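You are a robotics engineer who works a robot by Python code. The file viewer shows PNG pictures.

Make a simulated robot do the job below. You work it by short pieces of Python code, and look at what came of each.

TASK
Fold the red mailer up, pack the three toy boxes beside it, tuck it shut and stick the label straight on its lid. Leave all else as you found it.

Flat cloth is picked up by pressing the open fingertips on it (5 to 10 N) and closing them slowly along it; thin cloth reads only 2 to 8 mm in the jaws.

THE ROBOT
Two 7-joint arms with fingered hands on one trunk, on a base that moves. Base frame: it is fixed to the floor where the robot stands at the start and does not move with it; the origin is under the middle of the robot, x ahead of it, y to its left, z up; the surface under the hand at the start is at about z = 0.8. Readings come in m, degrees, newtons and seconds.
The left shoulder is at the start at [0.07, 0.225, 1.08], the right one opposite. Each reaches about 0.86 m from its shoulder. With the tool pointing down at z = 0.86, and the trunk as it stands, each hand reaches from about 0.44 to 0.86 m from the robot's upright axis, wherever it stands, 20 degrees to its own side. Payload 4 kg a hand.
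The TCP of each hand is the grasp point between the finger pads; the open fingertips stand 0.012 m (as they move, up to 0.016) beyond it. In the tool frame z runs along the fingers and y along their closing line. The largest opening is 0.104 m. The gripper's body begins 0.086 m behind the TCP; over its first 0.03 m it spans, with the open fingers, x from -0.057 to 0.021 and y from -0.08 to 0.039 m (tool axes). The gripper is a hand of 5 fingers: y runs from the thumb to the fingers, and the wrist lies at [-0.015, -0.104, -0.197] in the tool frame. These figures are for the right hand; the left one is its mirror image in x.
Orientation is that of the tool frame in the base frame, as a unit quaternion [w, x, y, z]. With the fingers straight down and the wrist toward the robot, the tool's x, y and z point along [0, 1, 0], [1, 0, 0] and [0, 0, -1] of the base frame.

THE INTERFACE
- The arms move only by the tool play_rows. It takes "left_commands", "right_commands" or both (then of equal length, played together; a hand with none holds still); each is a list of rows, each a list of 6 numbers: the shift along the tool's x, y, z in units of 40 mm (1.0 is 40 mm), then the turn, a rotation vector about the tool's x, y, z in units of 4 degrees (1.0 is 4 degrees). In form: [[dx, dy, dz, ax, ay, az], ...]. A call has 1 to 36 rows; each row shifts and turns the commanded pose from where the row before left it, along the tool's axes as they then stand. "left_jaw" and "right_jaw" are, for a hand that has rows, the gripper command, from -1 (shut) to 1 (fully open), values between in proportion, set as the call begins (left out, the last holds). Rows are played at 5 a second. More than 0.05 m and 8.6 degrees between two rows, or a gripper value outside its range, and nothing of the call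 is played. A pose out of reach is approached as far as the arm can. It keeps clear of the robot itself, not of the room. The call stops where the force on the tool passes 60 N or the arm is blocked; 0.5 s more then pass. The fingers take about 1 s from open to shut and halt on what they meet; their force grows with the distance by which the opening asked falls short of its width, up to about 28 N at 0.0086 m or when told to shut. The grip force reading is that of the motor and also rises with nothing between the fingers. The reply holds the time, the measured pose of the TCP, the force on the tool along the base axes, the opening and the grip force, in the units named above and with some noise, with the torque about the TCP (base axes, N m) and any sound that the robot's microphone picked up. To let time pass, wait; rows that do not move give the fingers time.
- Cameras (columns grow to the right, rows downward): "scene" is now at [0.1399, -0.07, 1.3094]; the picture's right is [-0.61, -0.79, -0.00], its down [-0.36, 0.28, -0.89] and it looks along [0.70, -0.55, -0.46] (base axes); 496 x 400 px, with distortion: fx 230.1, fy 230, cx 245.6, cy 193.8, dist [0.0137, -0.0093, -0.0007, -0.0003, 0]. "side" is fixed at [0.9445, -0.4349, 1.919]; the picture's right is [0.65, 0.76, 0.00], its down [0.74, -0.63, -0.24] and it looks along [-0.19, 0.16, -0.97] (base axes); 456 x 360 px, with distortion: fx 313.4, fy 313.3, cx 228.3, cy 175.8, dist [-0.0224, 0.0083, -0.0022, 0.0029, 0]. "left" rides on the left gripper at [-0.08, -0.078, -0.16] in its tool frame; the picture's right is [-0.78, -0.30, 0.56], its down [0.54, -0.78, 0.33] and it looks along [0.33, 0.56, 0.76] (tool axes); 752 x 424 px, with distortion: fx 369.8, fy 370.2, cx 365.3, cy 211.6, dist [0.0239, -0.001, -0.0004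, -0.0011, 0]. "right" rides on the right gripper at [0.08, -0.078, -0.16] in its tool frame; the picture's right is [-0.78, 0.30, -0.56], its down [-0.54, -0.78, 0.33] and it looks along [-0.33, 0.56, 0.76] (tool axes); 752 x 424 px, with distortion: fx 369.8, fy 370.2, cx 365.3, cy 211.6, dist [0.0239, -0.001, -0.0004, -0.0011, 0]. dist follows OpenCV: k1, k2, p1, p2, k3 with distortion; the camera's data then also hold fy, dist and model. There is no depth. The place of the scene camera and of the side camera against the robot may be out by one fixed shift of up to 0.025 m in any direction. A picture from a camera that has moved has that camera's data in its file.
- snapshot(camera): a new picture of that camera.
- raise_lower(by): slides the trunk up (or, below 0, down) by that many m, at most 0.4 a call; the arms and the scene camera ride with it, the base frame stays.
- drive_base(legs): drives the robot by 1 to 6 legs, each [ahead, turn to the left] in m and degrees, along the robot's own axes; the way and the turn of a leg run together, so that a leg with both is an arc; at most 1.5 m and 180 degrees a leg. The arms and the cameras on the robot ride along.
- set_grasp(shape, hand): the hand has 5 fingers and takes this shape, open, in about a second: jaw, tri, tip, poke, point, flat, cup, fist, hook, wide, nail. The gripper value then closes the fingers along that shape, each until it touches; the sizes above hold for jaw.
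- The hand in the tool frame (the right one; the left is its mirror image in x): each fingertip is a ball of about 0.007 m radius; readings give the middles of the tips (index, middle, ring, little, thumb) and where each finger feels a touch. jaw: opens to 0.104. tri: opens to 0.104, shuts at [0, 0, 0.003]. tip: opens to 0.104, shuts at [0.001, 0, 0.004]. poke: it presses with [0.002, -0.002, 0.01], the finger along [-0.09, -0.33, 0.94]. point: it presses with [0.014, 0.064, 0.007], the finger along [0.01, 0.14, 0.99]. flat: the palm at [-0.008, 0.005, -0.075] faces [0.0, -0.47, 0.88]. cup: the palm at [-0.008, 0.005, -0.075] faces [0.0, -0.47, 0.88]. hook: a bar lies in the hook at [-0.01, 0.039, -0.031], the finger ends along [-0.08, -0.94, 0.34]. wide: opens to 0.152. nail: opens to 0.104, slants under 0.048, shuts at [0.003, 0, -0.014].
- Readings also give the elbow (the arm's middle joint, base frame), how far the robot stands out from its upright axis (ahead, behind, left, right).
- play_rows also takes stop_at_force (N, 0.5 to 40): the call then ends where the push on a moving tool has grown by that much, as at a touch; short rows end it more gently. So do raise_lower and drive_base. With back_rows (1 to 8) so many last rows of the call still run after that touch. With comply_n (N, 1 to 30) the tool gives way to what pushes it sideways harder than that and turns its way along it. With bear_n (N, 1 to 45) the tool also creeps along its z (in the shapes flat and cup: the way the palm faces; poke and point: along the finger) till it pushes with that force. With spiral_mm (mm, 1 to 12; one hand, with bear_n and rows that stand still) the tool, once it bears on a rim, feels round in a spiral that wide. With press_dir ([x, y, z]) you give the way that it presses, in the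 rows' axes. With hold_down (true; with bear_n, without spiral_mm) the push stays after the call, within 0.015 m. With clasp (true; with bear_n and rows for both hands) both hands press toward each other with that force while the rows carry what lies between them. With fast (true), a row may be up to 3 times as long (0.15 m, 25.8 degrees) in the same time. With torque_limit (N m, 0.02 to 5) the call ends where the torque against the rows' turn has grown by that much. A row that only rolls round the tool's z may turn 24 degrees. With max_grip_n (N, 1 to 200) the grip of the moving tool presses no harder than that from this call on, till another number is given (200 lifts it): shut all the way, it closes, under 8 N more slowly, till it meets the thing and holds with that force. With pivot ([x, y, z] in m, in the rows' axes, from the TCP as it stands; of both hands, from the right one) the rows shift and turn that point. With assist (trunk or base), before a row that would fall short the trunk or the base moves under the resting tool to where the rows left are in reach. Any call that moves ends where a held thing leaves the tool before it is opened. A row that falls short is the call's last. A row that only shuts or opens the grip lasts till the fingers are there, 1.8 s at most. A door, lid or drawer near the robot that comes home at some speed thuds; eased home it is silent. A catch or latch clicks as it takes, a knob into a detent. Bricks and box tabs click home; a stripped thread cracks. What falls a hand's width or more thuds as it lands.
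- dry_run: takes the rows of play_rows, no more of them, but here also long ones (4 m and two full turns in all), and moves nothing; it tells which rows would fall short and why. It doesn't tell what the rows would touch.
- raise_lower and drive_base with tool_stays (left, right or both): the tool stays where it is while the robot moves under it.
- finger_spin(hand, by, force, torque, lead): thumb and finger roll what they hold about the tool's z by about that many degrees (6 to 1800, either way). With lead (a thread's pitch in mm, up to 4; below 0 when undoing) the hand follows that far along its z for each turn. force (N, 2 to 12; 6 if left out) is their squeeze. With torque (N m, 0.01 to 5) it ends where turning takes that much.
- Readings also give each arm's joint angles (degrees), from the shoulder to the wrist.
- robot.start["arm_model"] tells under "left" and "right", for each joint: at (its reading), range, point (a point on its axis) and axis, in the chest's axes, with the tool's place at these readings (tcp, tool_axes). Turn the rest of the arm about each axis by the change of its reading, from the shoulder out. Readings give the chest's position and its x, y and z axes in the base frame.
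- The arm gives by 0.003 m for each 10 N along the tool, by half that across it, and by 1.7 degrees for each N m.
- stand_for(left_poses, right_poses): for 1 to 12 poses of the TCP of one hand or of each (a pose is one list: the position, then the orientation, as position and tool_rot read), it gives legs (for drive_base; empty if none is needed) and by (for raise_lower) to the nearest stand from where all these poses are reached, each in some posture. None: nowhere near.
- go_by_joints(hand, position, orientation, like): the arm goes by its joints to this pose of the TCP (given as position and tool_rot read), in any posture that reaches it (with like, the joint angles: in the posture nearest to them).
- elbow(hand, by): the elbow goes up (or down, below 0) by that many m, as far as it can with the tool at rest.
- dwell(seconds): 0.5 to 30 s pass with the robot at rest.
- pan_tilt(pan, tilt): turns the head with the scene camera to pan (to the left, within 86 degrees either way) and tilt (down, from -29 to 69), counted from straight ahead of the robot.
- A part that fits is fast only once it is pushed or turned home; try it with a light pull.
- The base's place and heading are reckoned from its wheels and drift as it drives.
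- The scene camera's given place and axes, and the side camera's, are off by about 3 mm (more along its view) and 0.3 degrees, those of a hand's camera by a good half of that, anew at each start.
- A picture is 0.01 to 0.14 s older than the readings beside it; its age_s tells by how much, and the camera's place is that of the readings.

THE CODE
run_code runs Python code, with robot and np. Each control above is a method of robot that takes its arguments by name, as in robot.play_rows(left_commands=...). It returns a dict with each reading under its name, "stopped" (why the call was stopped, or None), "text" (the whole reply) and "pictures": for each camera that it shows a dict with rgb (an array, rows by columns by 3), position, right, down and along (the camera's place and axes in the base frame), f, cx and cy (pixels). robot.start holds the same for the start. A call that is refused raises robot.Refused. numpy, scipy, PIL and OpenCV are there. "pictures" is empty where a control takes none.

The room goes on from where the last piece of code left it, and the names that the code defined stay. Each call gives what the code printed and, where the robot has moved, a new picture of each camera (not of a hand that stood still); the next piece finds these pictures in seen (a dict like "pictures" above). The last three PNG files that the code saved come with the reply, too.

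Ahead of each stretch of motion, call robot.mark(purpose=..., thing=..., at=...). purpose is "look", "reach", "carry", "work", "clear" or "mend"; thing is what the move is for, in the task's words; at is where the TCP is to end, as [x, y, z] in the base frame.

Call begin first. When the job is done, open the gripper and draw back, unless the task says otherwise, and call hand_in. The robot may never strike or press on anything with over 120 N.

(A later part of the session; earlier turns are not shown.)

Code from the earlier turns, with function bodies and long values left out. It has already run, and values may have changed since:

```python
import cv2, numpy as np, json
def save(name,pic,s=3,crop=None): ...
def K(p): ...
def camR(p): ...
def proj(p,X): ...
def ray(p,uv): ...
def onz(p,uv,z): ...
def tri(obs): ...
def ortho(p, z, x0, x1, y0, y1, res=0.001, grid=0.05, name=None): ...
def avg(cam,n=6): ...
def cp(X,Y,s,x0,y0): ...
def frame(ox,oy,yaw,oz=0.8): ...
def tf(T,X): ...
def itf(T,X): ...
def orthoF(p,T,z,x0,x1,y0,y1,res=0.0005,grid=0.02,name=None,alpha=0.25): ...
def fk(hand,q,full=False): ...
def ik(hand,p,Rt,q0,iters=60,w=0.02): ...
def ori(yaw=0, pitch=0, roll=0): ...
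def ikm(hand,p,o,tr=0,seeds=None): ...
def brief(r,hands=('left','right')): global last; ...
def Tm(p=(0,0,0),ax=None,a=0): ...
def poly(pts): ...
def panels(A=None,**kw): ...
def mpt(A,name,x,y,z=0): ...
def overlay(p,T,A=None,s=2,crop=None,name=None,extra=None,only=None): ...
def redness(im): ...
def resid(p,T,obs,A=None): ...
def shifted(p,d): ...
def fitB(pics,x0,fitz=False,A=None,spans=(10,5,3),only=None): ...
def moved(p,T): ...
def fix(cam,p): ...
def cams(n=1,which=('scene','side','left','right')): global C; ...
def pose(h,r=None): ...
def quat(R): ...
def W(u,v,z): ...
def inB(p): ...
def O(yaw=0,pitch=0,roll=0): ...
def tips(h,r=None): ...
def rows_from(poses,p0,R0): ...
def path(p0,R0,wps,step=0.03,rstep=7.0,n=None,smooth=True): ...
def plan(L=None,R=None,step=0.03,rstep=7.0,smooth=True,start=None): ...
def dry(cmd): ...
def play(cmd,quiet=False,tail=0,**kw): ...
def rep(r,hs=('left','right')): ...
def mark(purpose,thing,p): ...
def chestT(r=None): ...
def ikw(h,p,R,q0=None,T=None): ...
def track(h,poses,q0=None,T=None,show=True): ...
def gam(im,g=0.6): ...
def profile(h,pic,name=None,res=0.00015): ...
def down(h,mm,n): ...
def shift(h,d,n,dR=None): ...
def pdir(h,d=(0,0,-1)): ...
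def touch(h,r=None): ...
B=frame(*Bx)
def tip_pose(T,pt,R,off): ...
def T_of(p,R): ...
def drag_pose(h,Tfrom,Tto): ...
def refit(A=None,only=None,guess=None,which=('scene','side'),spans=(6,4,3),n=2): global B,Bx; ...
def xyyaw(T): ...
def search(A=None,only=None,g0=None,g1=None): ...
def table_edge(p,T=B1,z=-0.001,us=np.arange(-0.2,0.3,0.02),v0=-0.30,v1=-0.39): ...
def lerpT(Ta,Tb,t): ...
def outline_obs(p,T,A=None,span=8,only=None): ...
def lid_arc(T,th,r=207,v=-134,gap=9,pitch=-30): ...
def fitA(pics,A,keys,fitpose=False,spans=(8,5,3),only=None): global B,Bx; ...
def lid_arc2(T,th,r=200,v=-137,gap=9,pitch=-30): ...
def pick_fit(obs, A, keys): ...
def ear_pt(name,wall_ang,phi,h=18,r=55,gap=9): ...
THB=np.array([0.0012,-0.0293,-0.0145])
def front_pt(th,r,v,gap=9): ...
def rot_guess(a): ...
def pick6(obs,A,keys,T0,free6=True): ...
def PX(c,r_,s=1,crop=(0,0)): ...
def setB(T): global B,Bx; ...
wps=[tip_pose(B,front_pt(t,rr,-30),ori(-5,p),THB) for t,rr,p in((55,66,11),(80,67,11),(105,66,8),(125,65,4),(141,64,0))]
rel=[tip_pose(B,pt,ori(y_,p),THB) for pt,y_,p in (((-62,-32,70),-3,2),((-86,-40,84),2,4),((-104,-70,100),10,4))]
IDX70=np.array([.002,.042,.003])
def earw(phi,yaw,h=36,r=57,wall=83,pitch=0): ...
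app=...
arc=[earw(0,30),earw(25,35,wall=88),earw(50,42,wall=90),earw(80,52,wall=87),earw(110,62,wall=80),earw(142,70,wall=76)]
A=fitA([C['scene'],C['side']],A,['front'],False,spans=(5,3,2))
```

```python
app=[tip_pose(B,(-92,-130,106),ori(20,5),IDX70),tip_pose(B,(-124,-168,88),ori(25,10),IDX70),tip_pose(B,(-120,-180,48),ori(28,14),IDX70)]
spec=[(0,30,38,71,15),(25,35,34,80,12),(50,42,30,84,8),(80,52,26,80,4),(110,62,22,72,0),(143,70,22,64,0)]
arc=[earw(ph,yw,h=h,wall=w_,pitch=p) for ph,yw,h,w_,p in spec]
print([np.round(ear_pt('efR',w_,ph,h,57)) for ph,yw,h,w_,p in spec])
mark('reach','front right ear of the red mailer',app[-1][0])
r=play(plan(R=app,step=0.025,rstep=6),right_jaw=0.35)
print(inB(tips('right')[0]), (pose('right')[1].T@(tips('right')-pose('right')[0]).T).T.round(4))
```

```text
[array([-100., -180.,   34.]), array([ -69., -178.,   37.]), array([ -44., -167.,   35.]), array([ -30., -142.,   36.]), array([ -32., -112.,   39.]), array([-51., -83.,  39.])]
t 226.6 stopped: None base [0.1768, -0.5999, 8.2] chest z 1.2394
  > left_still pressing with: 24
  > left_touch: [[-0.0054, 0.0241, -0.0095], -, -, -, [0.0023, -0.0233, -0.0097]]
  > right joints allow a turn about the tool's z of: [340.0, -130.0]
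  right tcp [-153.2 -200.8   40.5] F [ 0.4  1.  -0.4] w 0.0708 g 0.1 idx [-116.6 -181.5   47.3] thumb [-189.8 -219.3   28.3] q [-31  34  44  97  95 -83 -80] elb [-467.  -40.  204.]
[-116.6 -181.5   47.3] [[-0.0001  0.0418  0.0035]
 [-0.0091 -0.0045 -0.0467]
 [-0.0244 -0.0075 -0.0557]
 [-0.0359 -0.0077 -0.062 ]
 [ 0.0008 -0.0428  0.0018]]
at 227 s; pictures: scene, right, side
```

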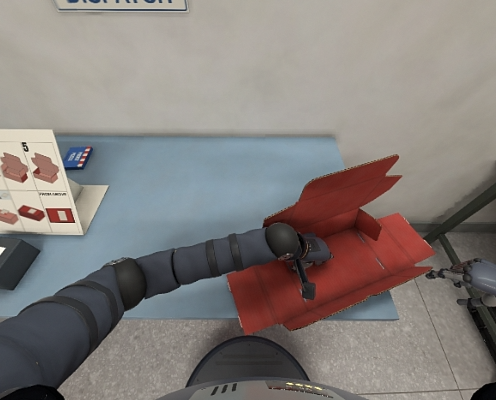

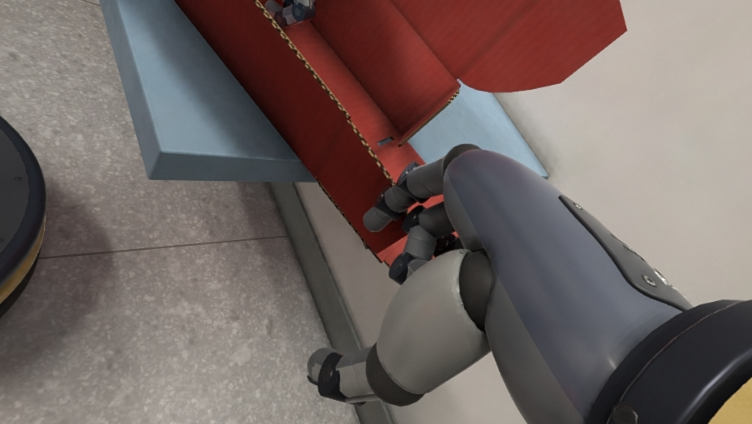

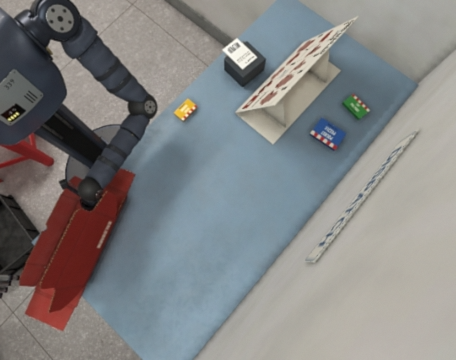

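```python
mark('work','front right ear of the red mailer',arc[-1][0])
r=play(plan(R=arc,step=0.013,rstep=5),tail=1)
cams(1)
A2=dict(A,front=68,efR=135)
overlay(C['scene'],B,A2,s=4,crop=(210,140,466,360),name='scene_o.png')
overlay(C['right'],B,A2,s=1.5,name='right.png')
overlay(C['left'],B,A2,s=1.5,name='left.png')
```

```text
t 229.8 stopped: None base [0.1768, -0.5999, 8.3] chest z 1.2394
  > left_still pressing with: 24
  > left_touch: [[-0.0051, 0.0246, -0.0107], -, -, -, [0.0034, -0.0226, -0.0097]]
  > right_touch: [[0.0062, 0.0447, 0.0066], -, -, -, -]
  > right joints allow a turn about the tool's z of: [150.0, -130.0]
  right tcp [ -64.2 -123.2   42.5] F [ 1.4 -1.   0.4] w 0.0704 g 0.0 idx [-49.8 -83.9  38.8] thumb [ -79.5 -163.2   40.9] q [ -8  48   8 102  86 -93 -84] elb [-380. -127.  221.]
at 230 s; pictures: scene, right, side, scene_o.png, right.png, left.png
```

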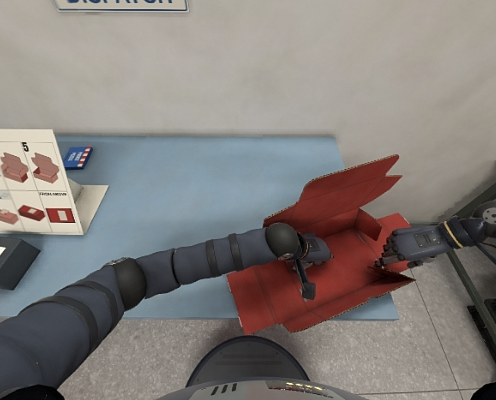

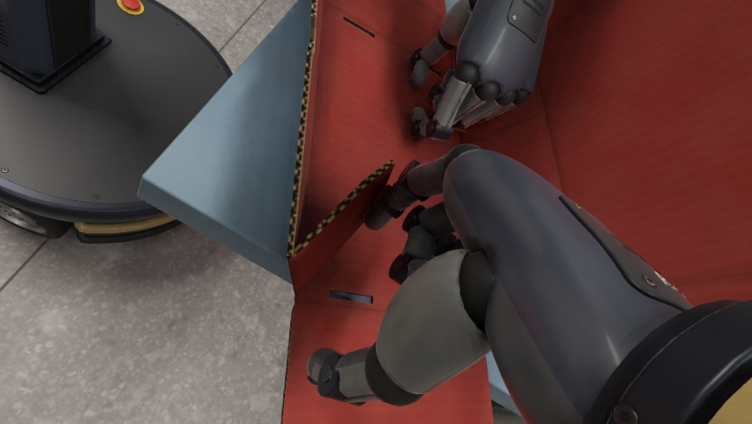

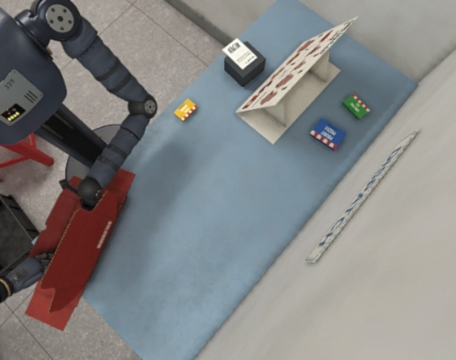

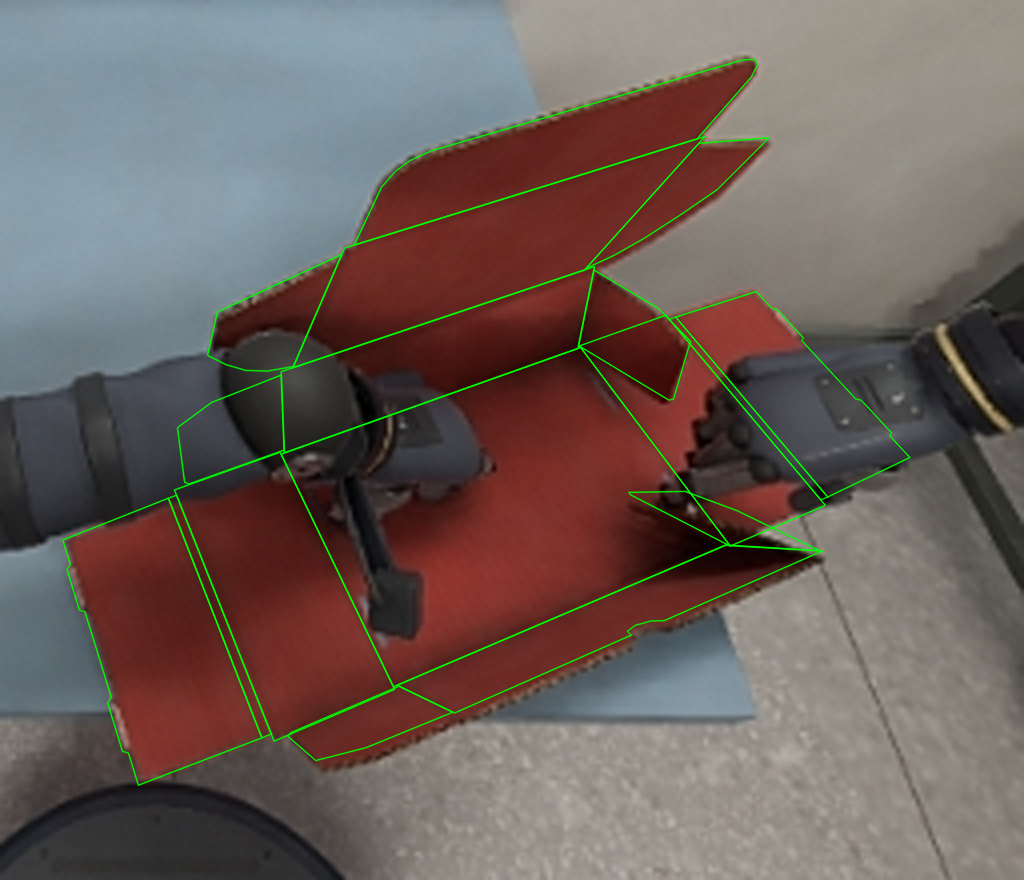

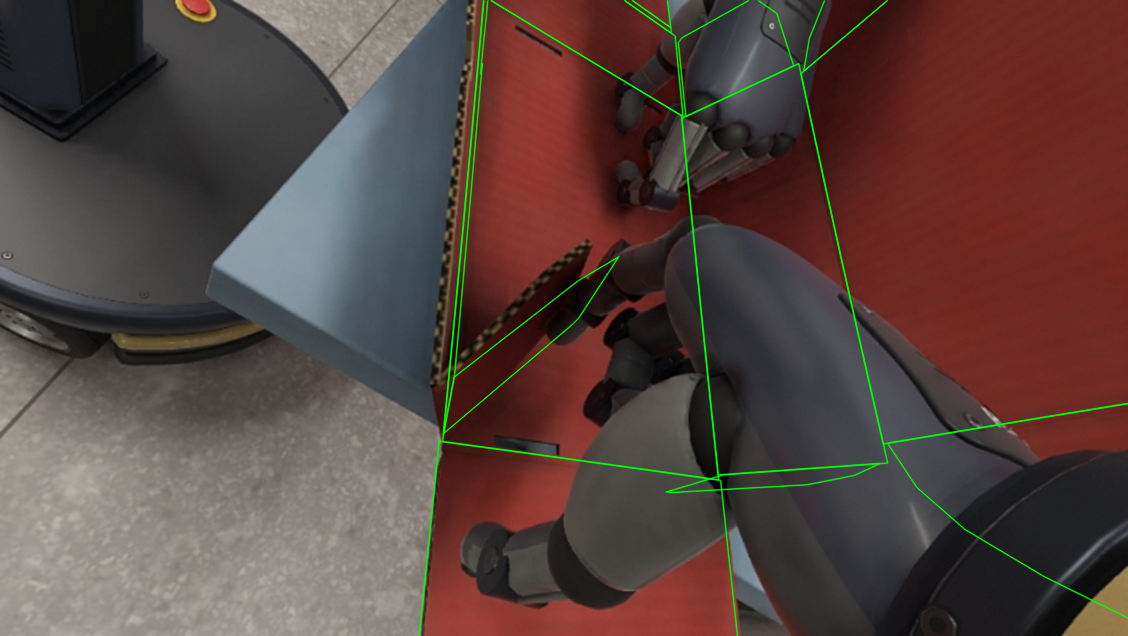

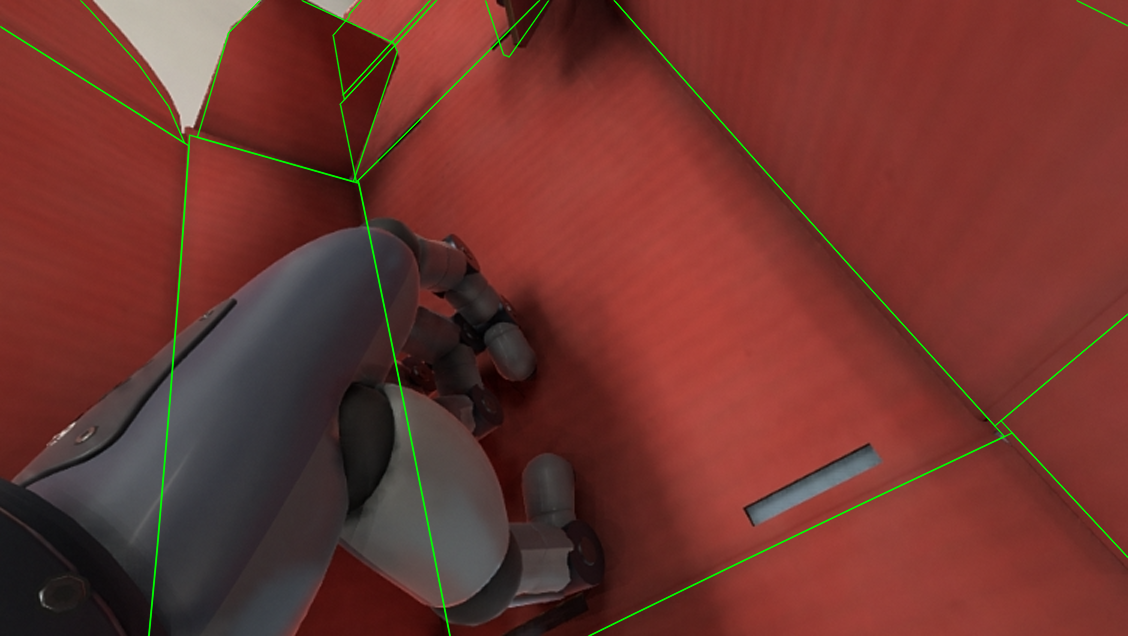

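```python
A=fitA([C['scene'],C['side'],C['right']],A2,['front','efR'],False,spans=(5,3,2))
def flap_pt(s,t,r,u=-48,gap=9):
    t=np.radians(t); return (u,s*(125.5+r*np.cos(t)+gap*np.sin(t)),1+r*np.sin(t)-gap*np.cos(t))
rel=[tip_pose(B,pt,ori(y_,p),IDX70) for pt,y_,p in (((-35,-112,40),70,0),((-36,-140,42),70,2),((-44,-165,48),72,6))]
pre=[tip_pose(B,pt,ori(y_,p),THB) for pt,y_,p in (((-54,-285,36),75,20),((-52,-310,12),75,28),((-50,-306,-11),75,30))]
lift=[tip_pose(B,(-48,-279,-11),ori(75,30),THB)]+[tip_pose(B,flap_pt(-1,t,rr),ori(76,p),THB) for t,rr,p in((10,151,30),(30,148,28),(55,146,22),(85,146,14))]
roll=[tip_pose(B,(-48,v_,z_),ori(78,p),THB) for v_,z_,p in((-110,143,8),(-86,130,4),(-66,112,0),(-55,90,-4),(-57,70,-6))]
q=track('right',rel+pre+lift+roll)
r=dry(plan(R=rel+pre+lift+roll,step=0.03,rstep=7))
```

```text
{'front': 63.9, 'efR': 135.0} n {'front': 23, 'lid': 2, 'tuck': 27, 'efL': 9, 'oL': 1, 'iL': 15, 'ebR': 4, 'oR': 12, 'iR': 27, 'base': 1} sd 0.25 pose [-131.9 -213.1] 20.64
[ -48. -152.   43.] [ -1  61  -8  95  98 -81 -87] 0.0 0.0 elb [-366. -172.  278.]
[ -48. -180.   44.] [  4  65 -13  87 104 -81 -93] 0.0 0.0 elb [-359. -184.  295.]
[ -55. -206.   47.] [   8   65  -17   78  110  -86 -102] 0.0 0.0 elb [-348. -189.  300.]
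[ -44. -254.   32.] [  35   54  -32   37  112 -106 -124] 0.0 0.0 elb [-253. -186.  284.]
[ -42. -279.   13.] [  43   48  -27   18  102 -113 -134] 18.2 5.0 elb [-210. -178.  284.]
[ -40. -275.   -9.] [  40   47  -21   18   98 -113 -135] 28.3 6.0 elb [-211. -172.  273.]
[ -38. -248.   -9.] [  39   44  -18   18   96 -113 -135] 13.8 3.8 elb [-207. -165.  264.]
[ -39. -244.   20.] [  46   45  -27   12   99 -113 -137] 10.7 5.4 elb [-187. -171.  283.]
[ -39. -227.   68.] [  32   56  -29   44  120 -110 -119] 0.0 0.0 elb [-266. -187.  284.]
[ -39. -185.  113.] [  18   66  -22   73  126  -97 -104] 0.0 0.0 elb [-328. -197.  310.]
[ -39. -116.  139.] [  6  72 -13  98 123 -83 -90] 0.0 0.0 elb [-363. -200.  336.]
[-40. -80. 133.] [  6  72 -16 108 115 -78 -83] 0.0 0.0 elb [-362. -200.  337.]
[-40. -57. 118.] [  8  72 -21 113 109 -74 -77] 0.0 0.0 elb [-359. -200.  334.]
[-41. -38.  98.] [ 11  71 -27 117 101 -71 -71] 0.0 0.0 elb [-352. -199.  327.]
[-41. -28.  74.] [ 15  69 -34 118  94 -69 -67] 0.0 0.0 elb [-343. -198.  319.]
[-41. -30.  52.] [ 16  68 -39 116  90 -67 -67] 0.0 0.0 elb [-338. -197.  315.]
dry 20 : right hand would fall short: row 6, 7 (row 6: joint 6 at its end (1 is at the shoulder); short by 0.015 m and 3.0 degrees; another posture of the arm reaches the last pose; with assist the robot looks for a place from which the rows are in reach)
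right fingertips at the last pose, as now bent (base frame): [[0.547, -0.776, 0.846], [0.567, -0.812, 0.9], [0.583, -0.81, 0.909], [0.594, -0.807, 0.916], [0.571, -0.857, 0.856]]
at 230 s; pictures: scene, side
```

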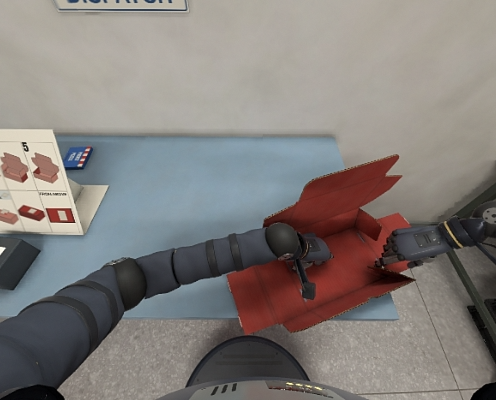

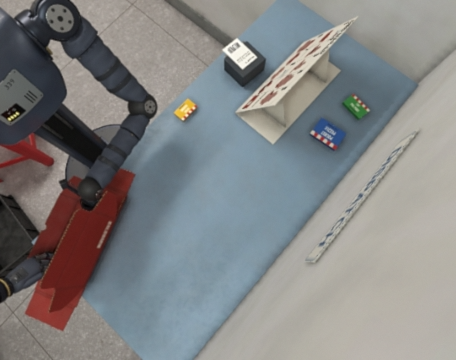

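```python
rel=[tip_pose(B,pt,ori(y_,p),IDX70) for pt,y_,p in (((-35,-112,40),68,0),((-36,-140,42),65,2),((-44,-165,48),62,6))]
pre=[tip_pose(B,pt,ori(y_,p),THB) for pt,y_,p in (((-64,-285,36),56,16),((-66,-308,12),55,23),((-64,-305,-11),55,25))]
lift=[tip_pose(B,(-48,-280,-11),ori(55,25),THB)]+[tip_pose(B,flap_pt(-1,t,rr),ori(y_,p),THB) for t,rr,y_,p in((10,152,56,26),(30,149,62,25),(55,146,70,21),(85,146,76,14))]
q=track('right',rel+pre+lift)
cmd=plan(R=rel+pre+lift,step=0.03,rstep=7); r=robot.dry_run(**cmd); print(r['text'][:300])
```

```text
[ -49. -152.   43.] [ -3  61  -5  95  97 -81 -85] 0.0 0.0 elb [-371. -170.  276.]
[ -52. -179.   44.] [ -2  64  -7  90 104 -78 -89] 0.0 0.0 elb [-372. -179.  293.]
[ -62. -203.   47.] [ -4  64  -4  84 109 -80 -94] 0.0 0.0 elb [-376. -178.  294.]
[ -45. -259.   30.] [  12   57   -8   57  111  -91 -106] 0.0 0.0 elb [-324. -174.  266.]
[ -46. -282.   10.] [  27   51  -12   31  108 -100 -119] 0.0 0.0 elb [-266. -174.  262.]
[ -44. -279.  -12.] [  40   46  -14    9   99 -104 -131] 0.1 0.0 elb [-210. -172.  274.]
[ -28. -254.  -12.] [  24   47   -9   33  107  -98 -118] 0.0 0.0 elb [-262. -160.  242.]
[ -29. -250.   18.] [  20   51   -8   42  111  -98 -113] 0.0 0.0 elb [-284. -165.  247.]
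[ -32. -231.   67.] [  16   56   -9   57  118  -98 -106] 0.0 0.0 elb [-313. -176.  266.]
[ -36. -186.  112.] [ 10  63 -10  76 122 -94 -99] 0.0 0.0 elb [-342. -187.  295.]
[ -39. -116.  139.] [  4  69  -9  98 120 -86 -89] 0.0 0.0 elb [-363. -194.  321.]
every row is in reach
right fingertips at the last pose, as now bent (base frame): [[0.592, -0.85, 0.947], [0.614, -0.903, 0.984], [0.631, -0.904, 0.992], [0.642, -0.904, 0.997], [0.612, -0.93, 0.927]]
at 230 s; pictures: scene, side
```

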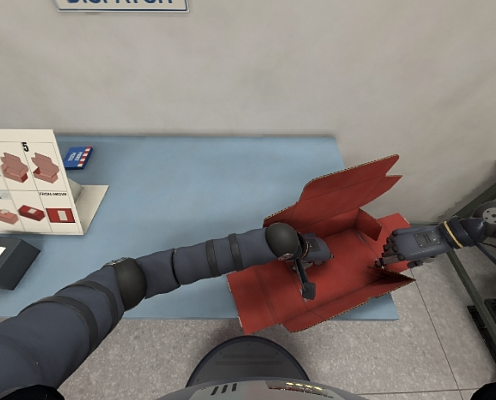

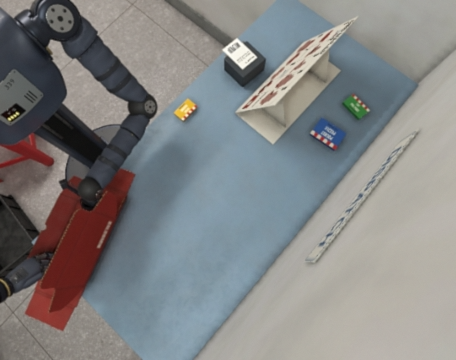

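```python
p0=robot.start['pictures']['scene']
wr=np.array([W(-170,-390,130),W(-60,-280,0),W(-260,-170,260)])-[0.013,0.014,0]
overlay(p0,None,s=2.5,name='start.png',extra=list(wr)+[[w[0],w[1],0] for w in wr])
print(wr)
for px_ in ((425,245),(440,236),(496,330)): print(onz(C['scene'],np.array(px_,float),0.0), onz(C['scene'],np.array(px_,float),0.12))
```

```text
[[ 0.60348224 -1.20634756  0.931     ]
 [ 0.64793946 -1.05727189  0.801     ]
 [ 0.41969124 -1.05561313  1.061     ]]
[ 1.15237671 -1.64436126  0.        ] [ 1.08108365 -1.55275855  0.12      ]
[ 1.23736239 -1.76719904  0.        ] [ 1.15886716 -1.66518635  0.12      ]
[ 6.84555816e-01 -1.86450147e+00 -2.22044605e-16] [ 0.65290854 -1.75424283  0.12      ]
at 230 s; pictures: start.png
```

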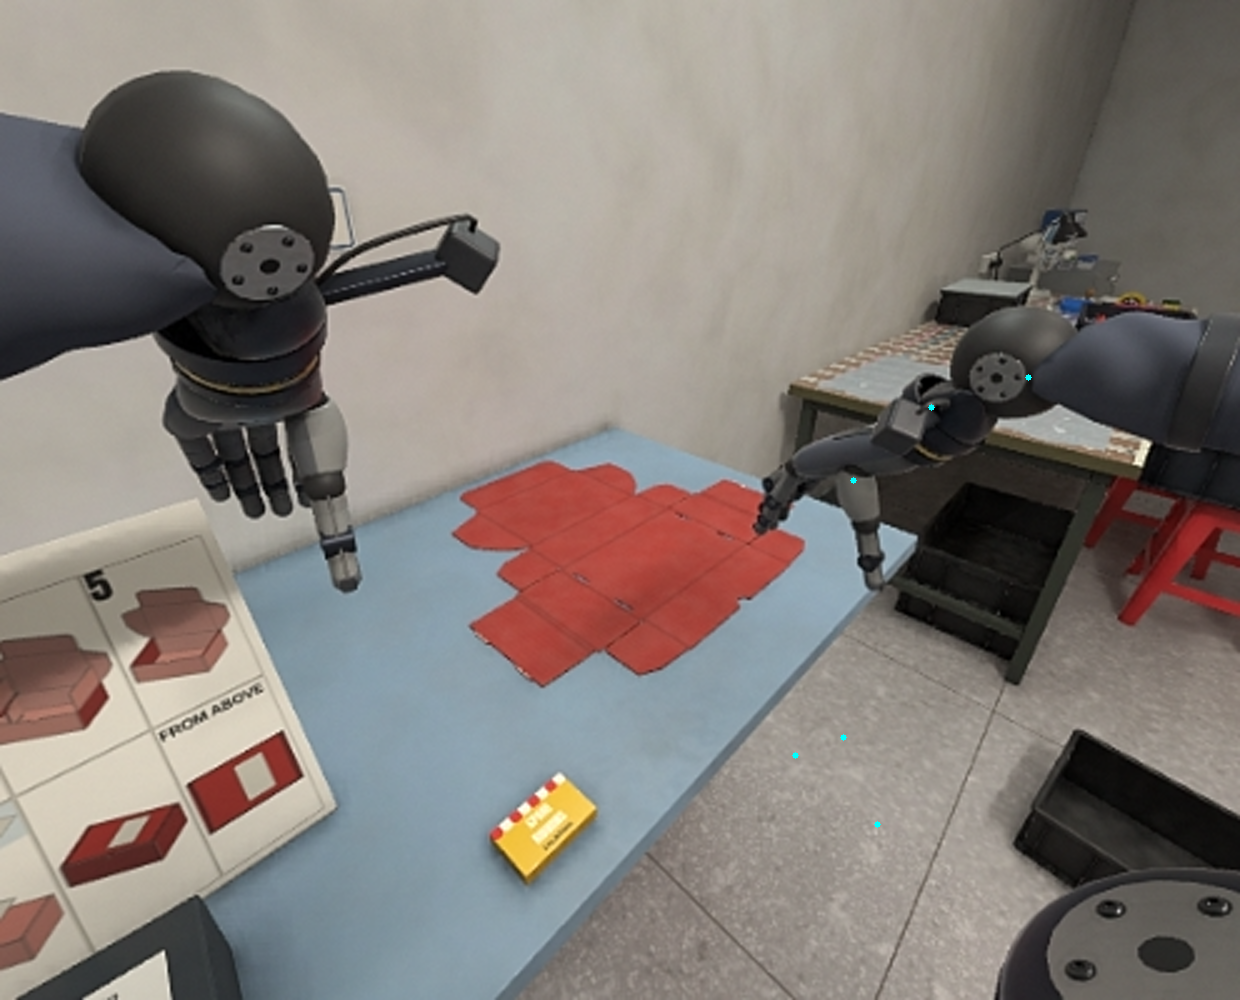

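```python
rel=[tip_pose(B,pt,ori(y_,p),IDX70) for pt,y_,p in (((-35,-112,40),67,0),((-36,-140,42),63,2),((-44,-165,48),58,6))]
pre=[tip_pose(B,pt,ori(y_,p),THB) for pt,y_,p in (((-88,-280,36),48,15),((-92,-297,12),45,22),((-88,-296,-11),45,24))]
lift=[tip_pose(B,(-61,-277,-11),ori(45,24),THB)]+[tip_pose(B,flap_pt(-1,t,rr,u_),ori(y_,p),THB) for t,rr,u_,y_,p in((10,151,-60,47,25),(30,149,-57,56,25),(55,146,-54,67,21),(85,146,-50,76,14))]
q=track('right',rel+pre+lift)
mark('clear','front right ear of the red mailer',rel[-1][0])
r=play(plan(R=rel,step=0.016,rstep=5))
mark('reach','right side flap of the red mailer',pre[-1][0])
r=play(plan(R=pre,step=0.025,rstep=6),right_jaw=-0.15)
cams(1)
A=fitA([C['scene'],C['side']],dict(A,front=68,efR=75),['front','efR'],False,spans=(5,3,2))
overlay(C['scene'],B,A,s=4,crop=(240,140,496,360),name='scene_o.png')
overlay(C['right'],B,A,s=1.5,name='right.png')
```

```text
[ -50. -151.   43.] [ -4  61  -4  96  97 -80 -85] 0.0 0.0 elb [-373. -168.  275.]
[ -53. -178.   44.] [ -4  64  -5  91 103 -77 -88] 0.0 0.0 elb [-377. -177.  291.]
[ -65. -202.   47.] [ -9  63   1  86 108 -78 -91] 0.0 0.0 elb [-387. -172.  291.]
[ -66. -257.   30.] [ -2  57   5  66 110 -85 -99] 0.0 0.0 elb [-366. -160.  259.]
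[ -68. -275.   10.] [   5   52    7   51  110  -91 -107] 0.0 0.0 elb [-338. -155.  241.]
[ -64. -274.  -12.] [  10   49    5   43  108  -93 -112] 0.0 0.0 elb [-316. -152.  232.]
[ -37. -255.  -12.] [  10   47    5   48  107  -90 -108] 0.0 0.0 elb [-314. -144.  222.]
[ -37. -253.   18.] [   8   49    6   53  110  -91 -105] 0.0 0.0 elb [-324. -150.  231.]
[ -38. -233.   67.] [   8   55    1   62  116  -95 -101] 0.0 0.0 elb [-335. -166.  255.]
[ -40. -187.  112.] [  5  63  -4  78 120 -93 -96] 0.0 0.0 elb [-353. -182.  288.]
[ -41. -116.  139.] [  3  69  -7  98 119 -86 -88] 0.0 0.0 elb [-364. -192.  318.]
t 231.4 stopped: None base [0.1768, -0.5999, 8.2] chest z 1.2394
  > left_still pressing with: 24
  > left_touch: [[-0.0044, 0.0234, -0.01], -, -, -, [0.0038, -0.0239, -0.0093]]
  > right joints allow a turn about the tool's z of: [340.0, -110.0]
  right tcp [ -66.3 -200.9   46.8] F [ 1.1  0.6 -0.3] w 0.0704 g 0.1 idx [ -43.7 -165.6   47.7] thumb [ -89.7 -236.3   40.5] q [ -5  49  15  86  92 -93 -88] elb [-368. -136.  227.]
t 232.8 stopped: None base [0.1768, -0.5999, 8.2] chest z 1.2394
  > left_still pressing with: 24
  > left_touch: [[-0.0054, 0.0234, -0.0101], -, -, -, [0.0033, -0.0235, -0.01]]
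  > right_touch: [[0.0058, 0.026, -0.0062], -, -, -, -]
  > right joints allow a turn about the tool's z of: [200.0, -60.0]
  right tcp [ -60.4 -273.1  -15. ] F [-0.2  0.  -0.5] w 0.0432 g 0.0 idx [ -46.5 -257.2    9.7] thumb [ -84.2 -295.4  -13.9] q [  13   46   14   41   98  -97 -112] elb [-300. -146.  220.]
{'front': 64.0, 'efR': 75.0} n {'front': 34, 'lid': 2, 'tuck': 26, 'efL': 6, 'oL': 1, 'iL': 11, 'ebR': 4, 'iR': 26, 'oR': 10} sd 0.23 pose [-131.9 -213.1] 20.64
at 233 s; pictures: scene, right, side, scene_o.png, right.png
```

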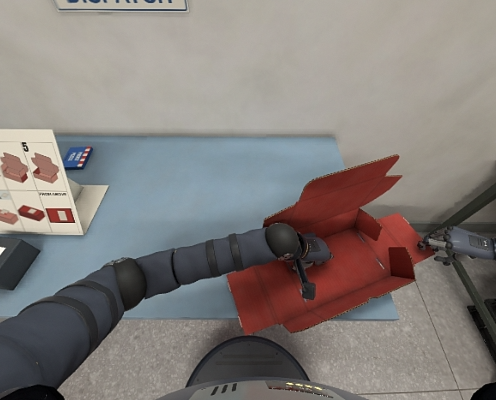

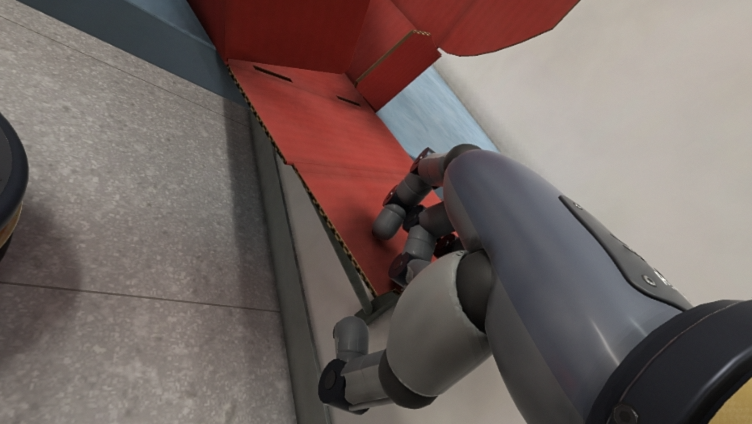

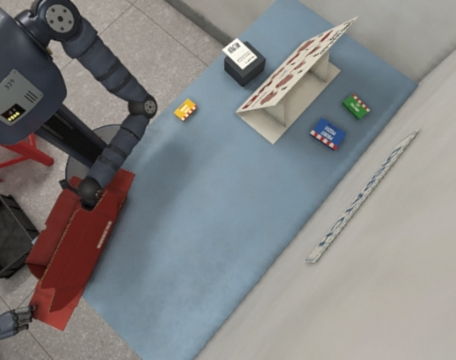

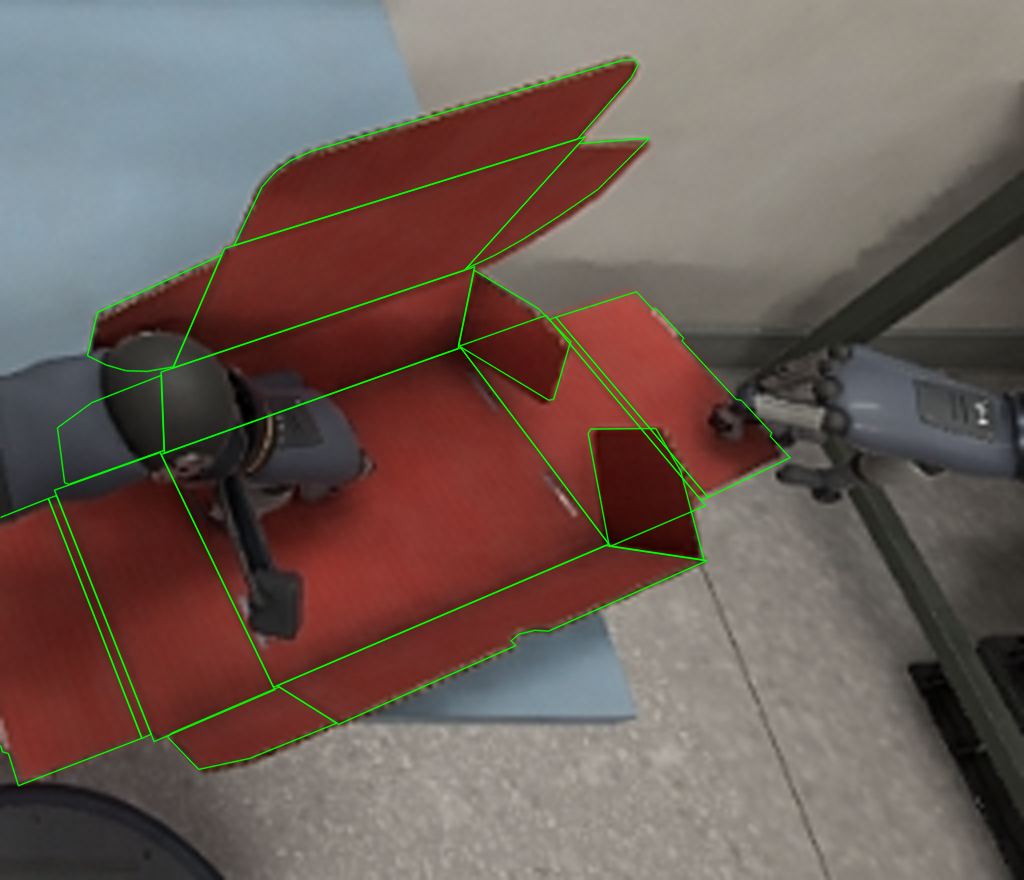

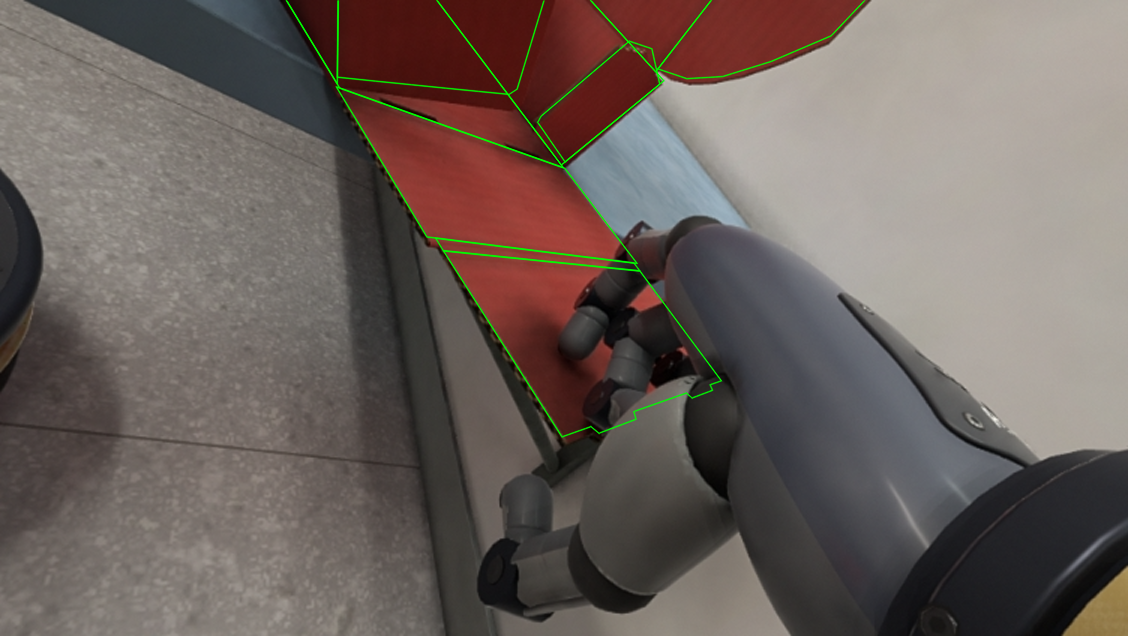

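```python
lift=[tip_pose(B,(-61,-277,-10),ori(45,25),THB)]+[tip_pose(B,flap_pt(-1,t,rr,u_),ori(y_,p),THB) for t,rr,u_,y_,p in((10,151,-60,47,26),(30,149,-57,56,26),(55,146,-54,67,22),(80,146,-50,76,15))]
mark('work','right side wall of the red mailer',lift[-1][0])
r=play(plan(R=lift,step=0.016,rstep=5),tail=1)
cams(1)
A2=dict(A,oR=72,sR=8,iR=8)
A2=fitA([C['scene'],C['side']],A2,['front','oR','iR'],False,spans=(5,3,2))
overlay(C['scene'],B,A2,s=4,crop=(240,140,496,360),name='scene_o.png')
overlay(C['right'],B,A2,s=1.5,name='right.png')
overlay(C['left'],B,A2,s=1.5,name='left.png')
```

```text
t 236.3 stopped: None base [0.1768, -0.5999, 8.2] chest z 1.2397
  > left_still pressing with: 24
  > left_touch: [[-0.0049, 0.0242, -0.0102], -, -, -, [0.0031, -0.0227, -0.0103]]
  > right_touch: [-, -, -, -, [0.007, -0.0241, -0.0098]]
  > right joints allow a turn about the tool's z of: [220.0, -110.0]
  right tcp [ -45.8 -130.9  137.4] F [-0.5 -0.7  0.1] w 0.0438 g 0.0 idx [ -41.3 -106.6  158.4] thumb [ -56.2 -162.2  144. ] q [  2  58   4  95 111 -98 -86] elb [-357. -169.  269.]
{'front': 62.1, 'oR': 73.7, 'iR': 8.0} n {'front': 35, 'lid': 2, 'tuck': 26, 'efL': 14, 'oL': 1, 'iL': 12, 'iR': 15} sd 0.22 pose [-131.9 -213.1] 20.64
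at 236 s; pictures: scene, right, side, scene_o.png, right.png, left.png
```

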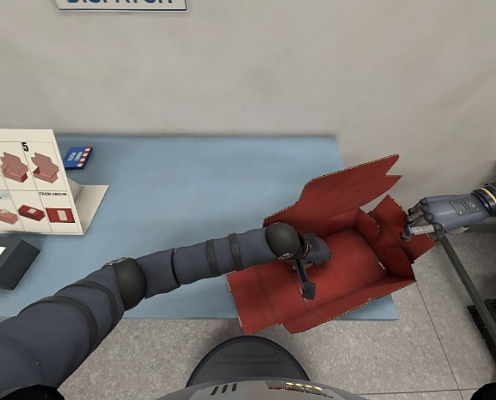

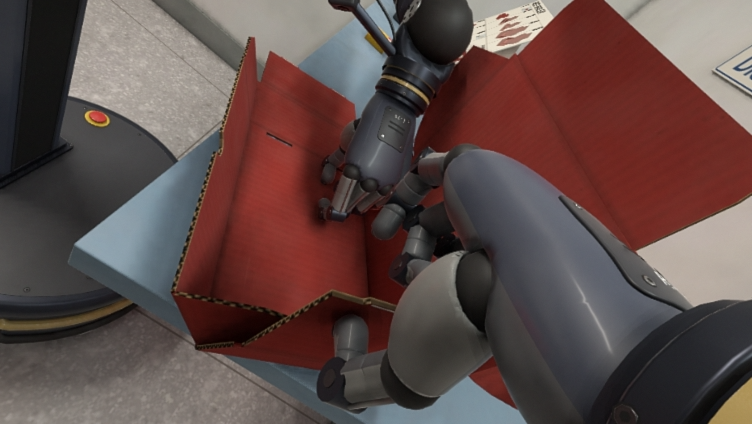

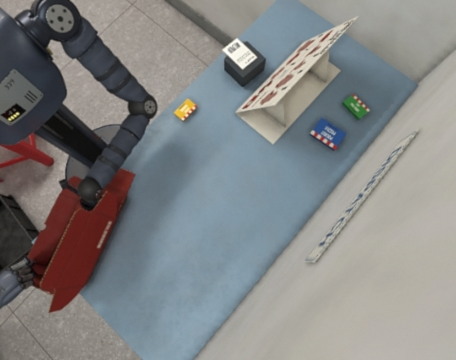

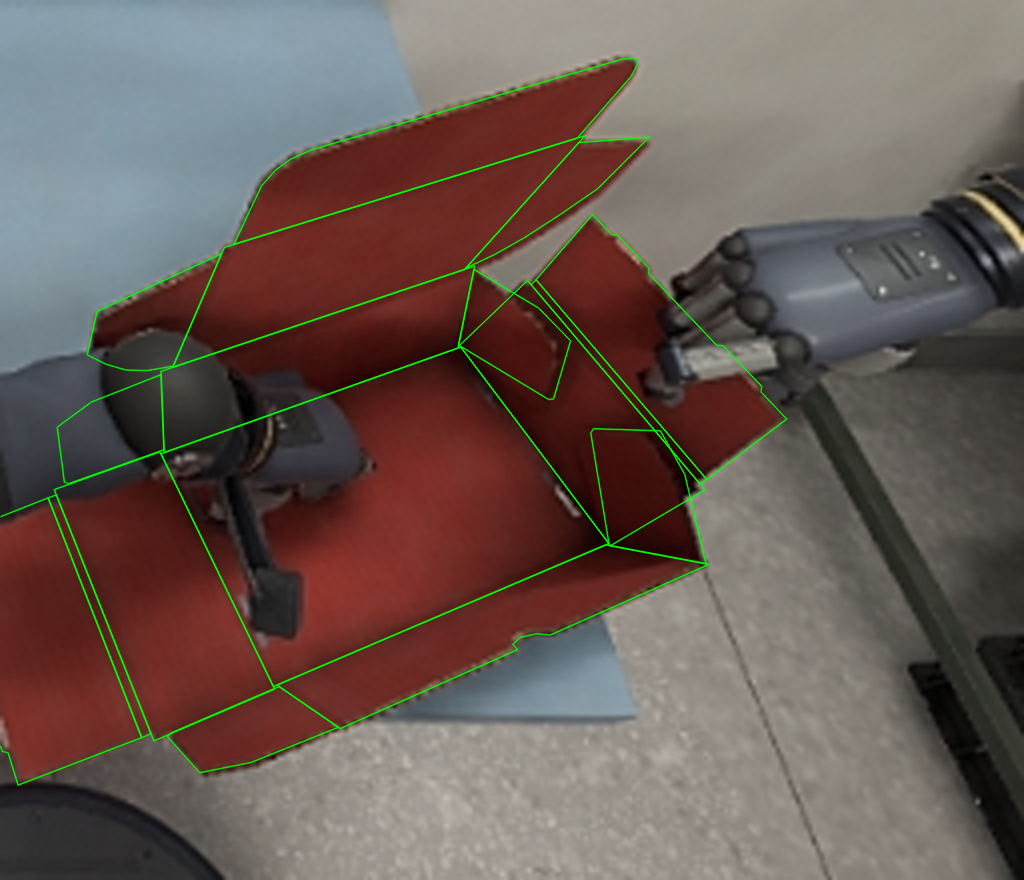

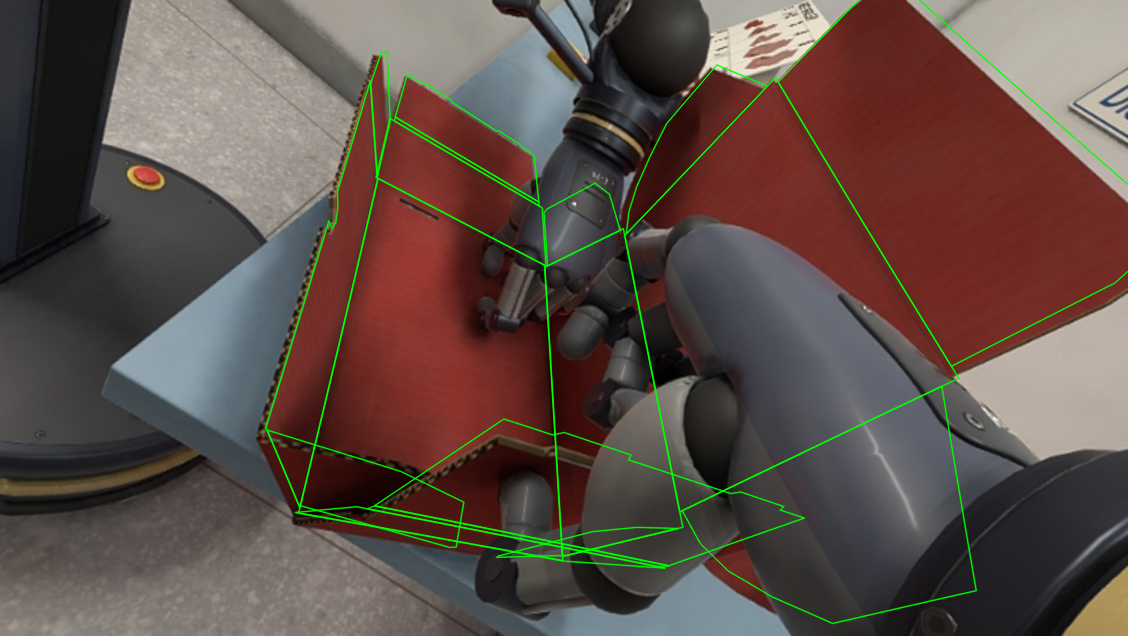

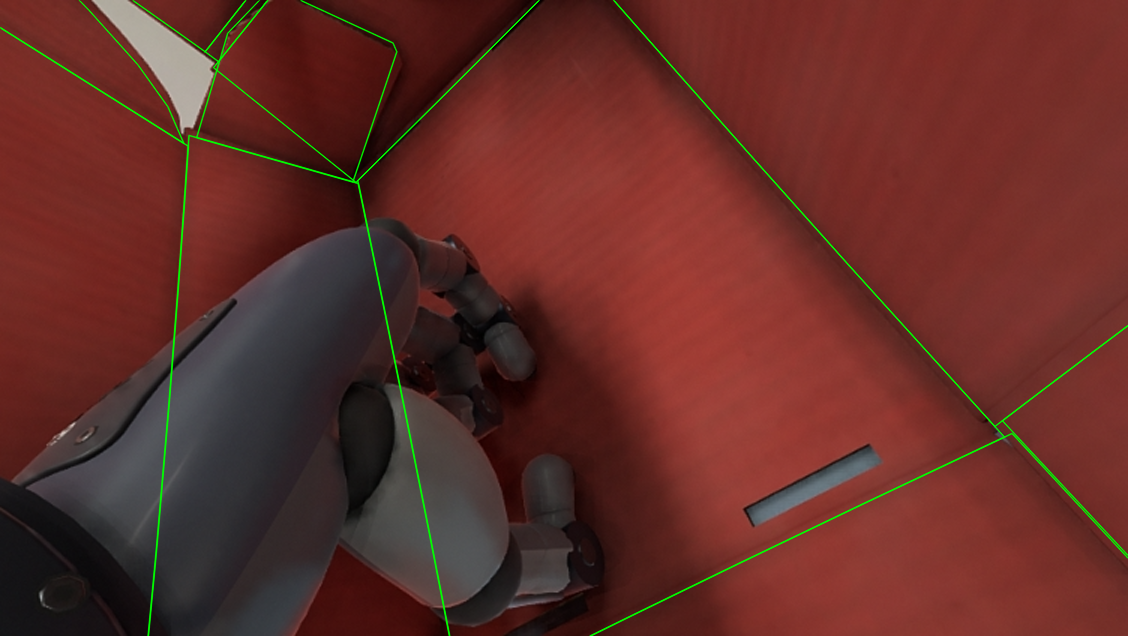

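```python
roll=[tip_pose(B,(-48,v_,z_),ori(78,p),THB) for v_,z_,p in((-134,148,12),(-110,144,8),(-86,131,4),(-66,113,0))]
mark('work','right inner wall of the red mailer',roll[-1][0])
r=play(plan(R=roll,step=0.013,rstep=5),tail=1)
cams(1)
A2=dict(A2,oR=102,sR=22,iR=22,efR=115,ebR=115)
overlay(C['scene'],B,A2,s=4,crop=(240,140,496,360),name='scene_o.png')
overlay(C['right'],B,A2,s=1.5,name='right.png')
overlay(C['left'],B,A2,s=1.5,name='left.png')
```

```text
t 238.7 stopped: None base [0.1768, -0.5999, 8.2] chest z 1.2397
  > left_still pressing with: 24
  > left_touch: [[-0.0042, 0.0242, -0.0102], -, -, -, [0.0027, -0.0232, -0.0102]]
  > right_touch: [-, -, -, -, [-0.0011, -0.024, -0.0072]]
  > right joints allow a turn about the tool's z of: [90.0, -150.0]
  right tcp [-39.6 -38.1 100.6] F [ 1.2 -1.1  2. ] w 0.0434 g 0.1 idx [-35.   -9.2 114.6] thumb [-48.  -66.  116.3] q [  2  56  -8 116  92 -88 -69] elb [-352. -162.  252.]
at 239 s; pictures: scene, right, side, scene_o.png, right.png, left.png
```

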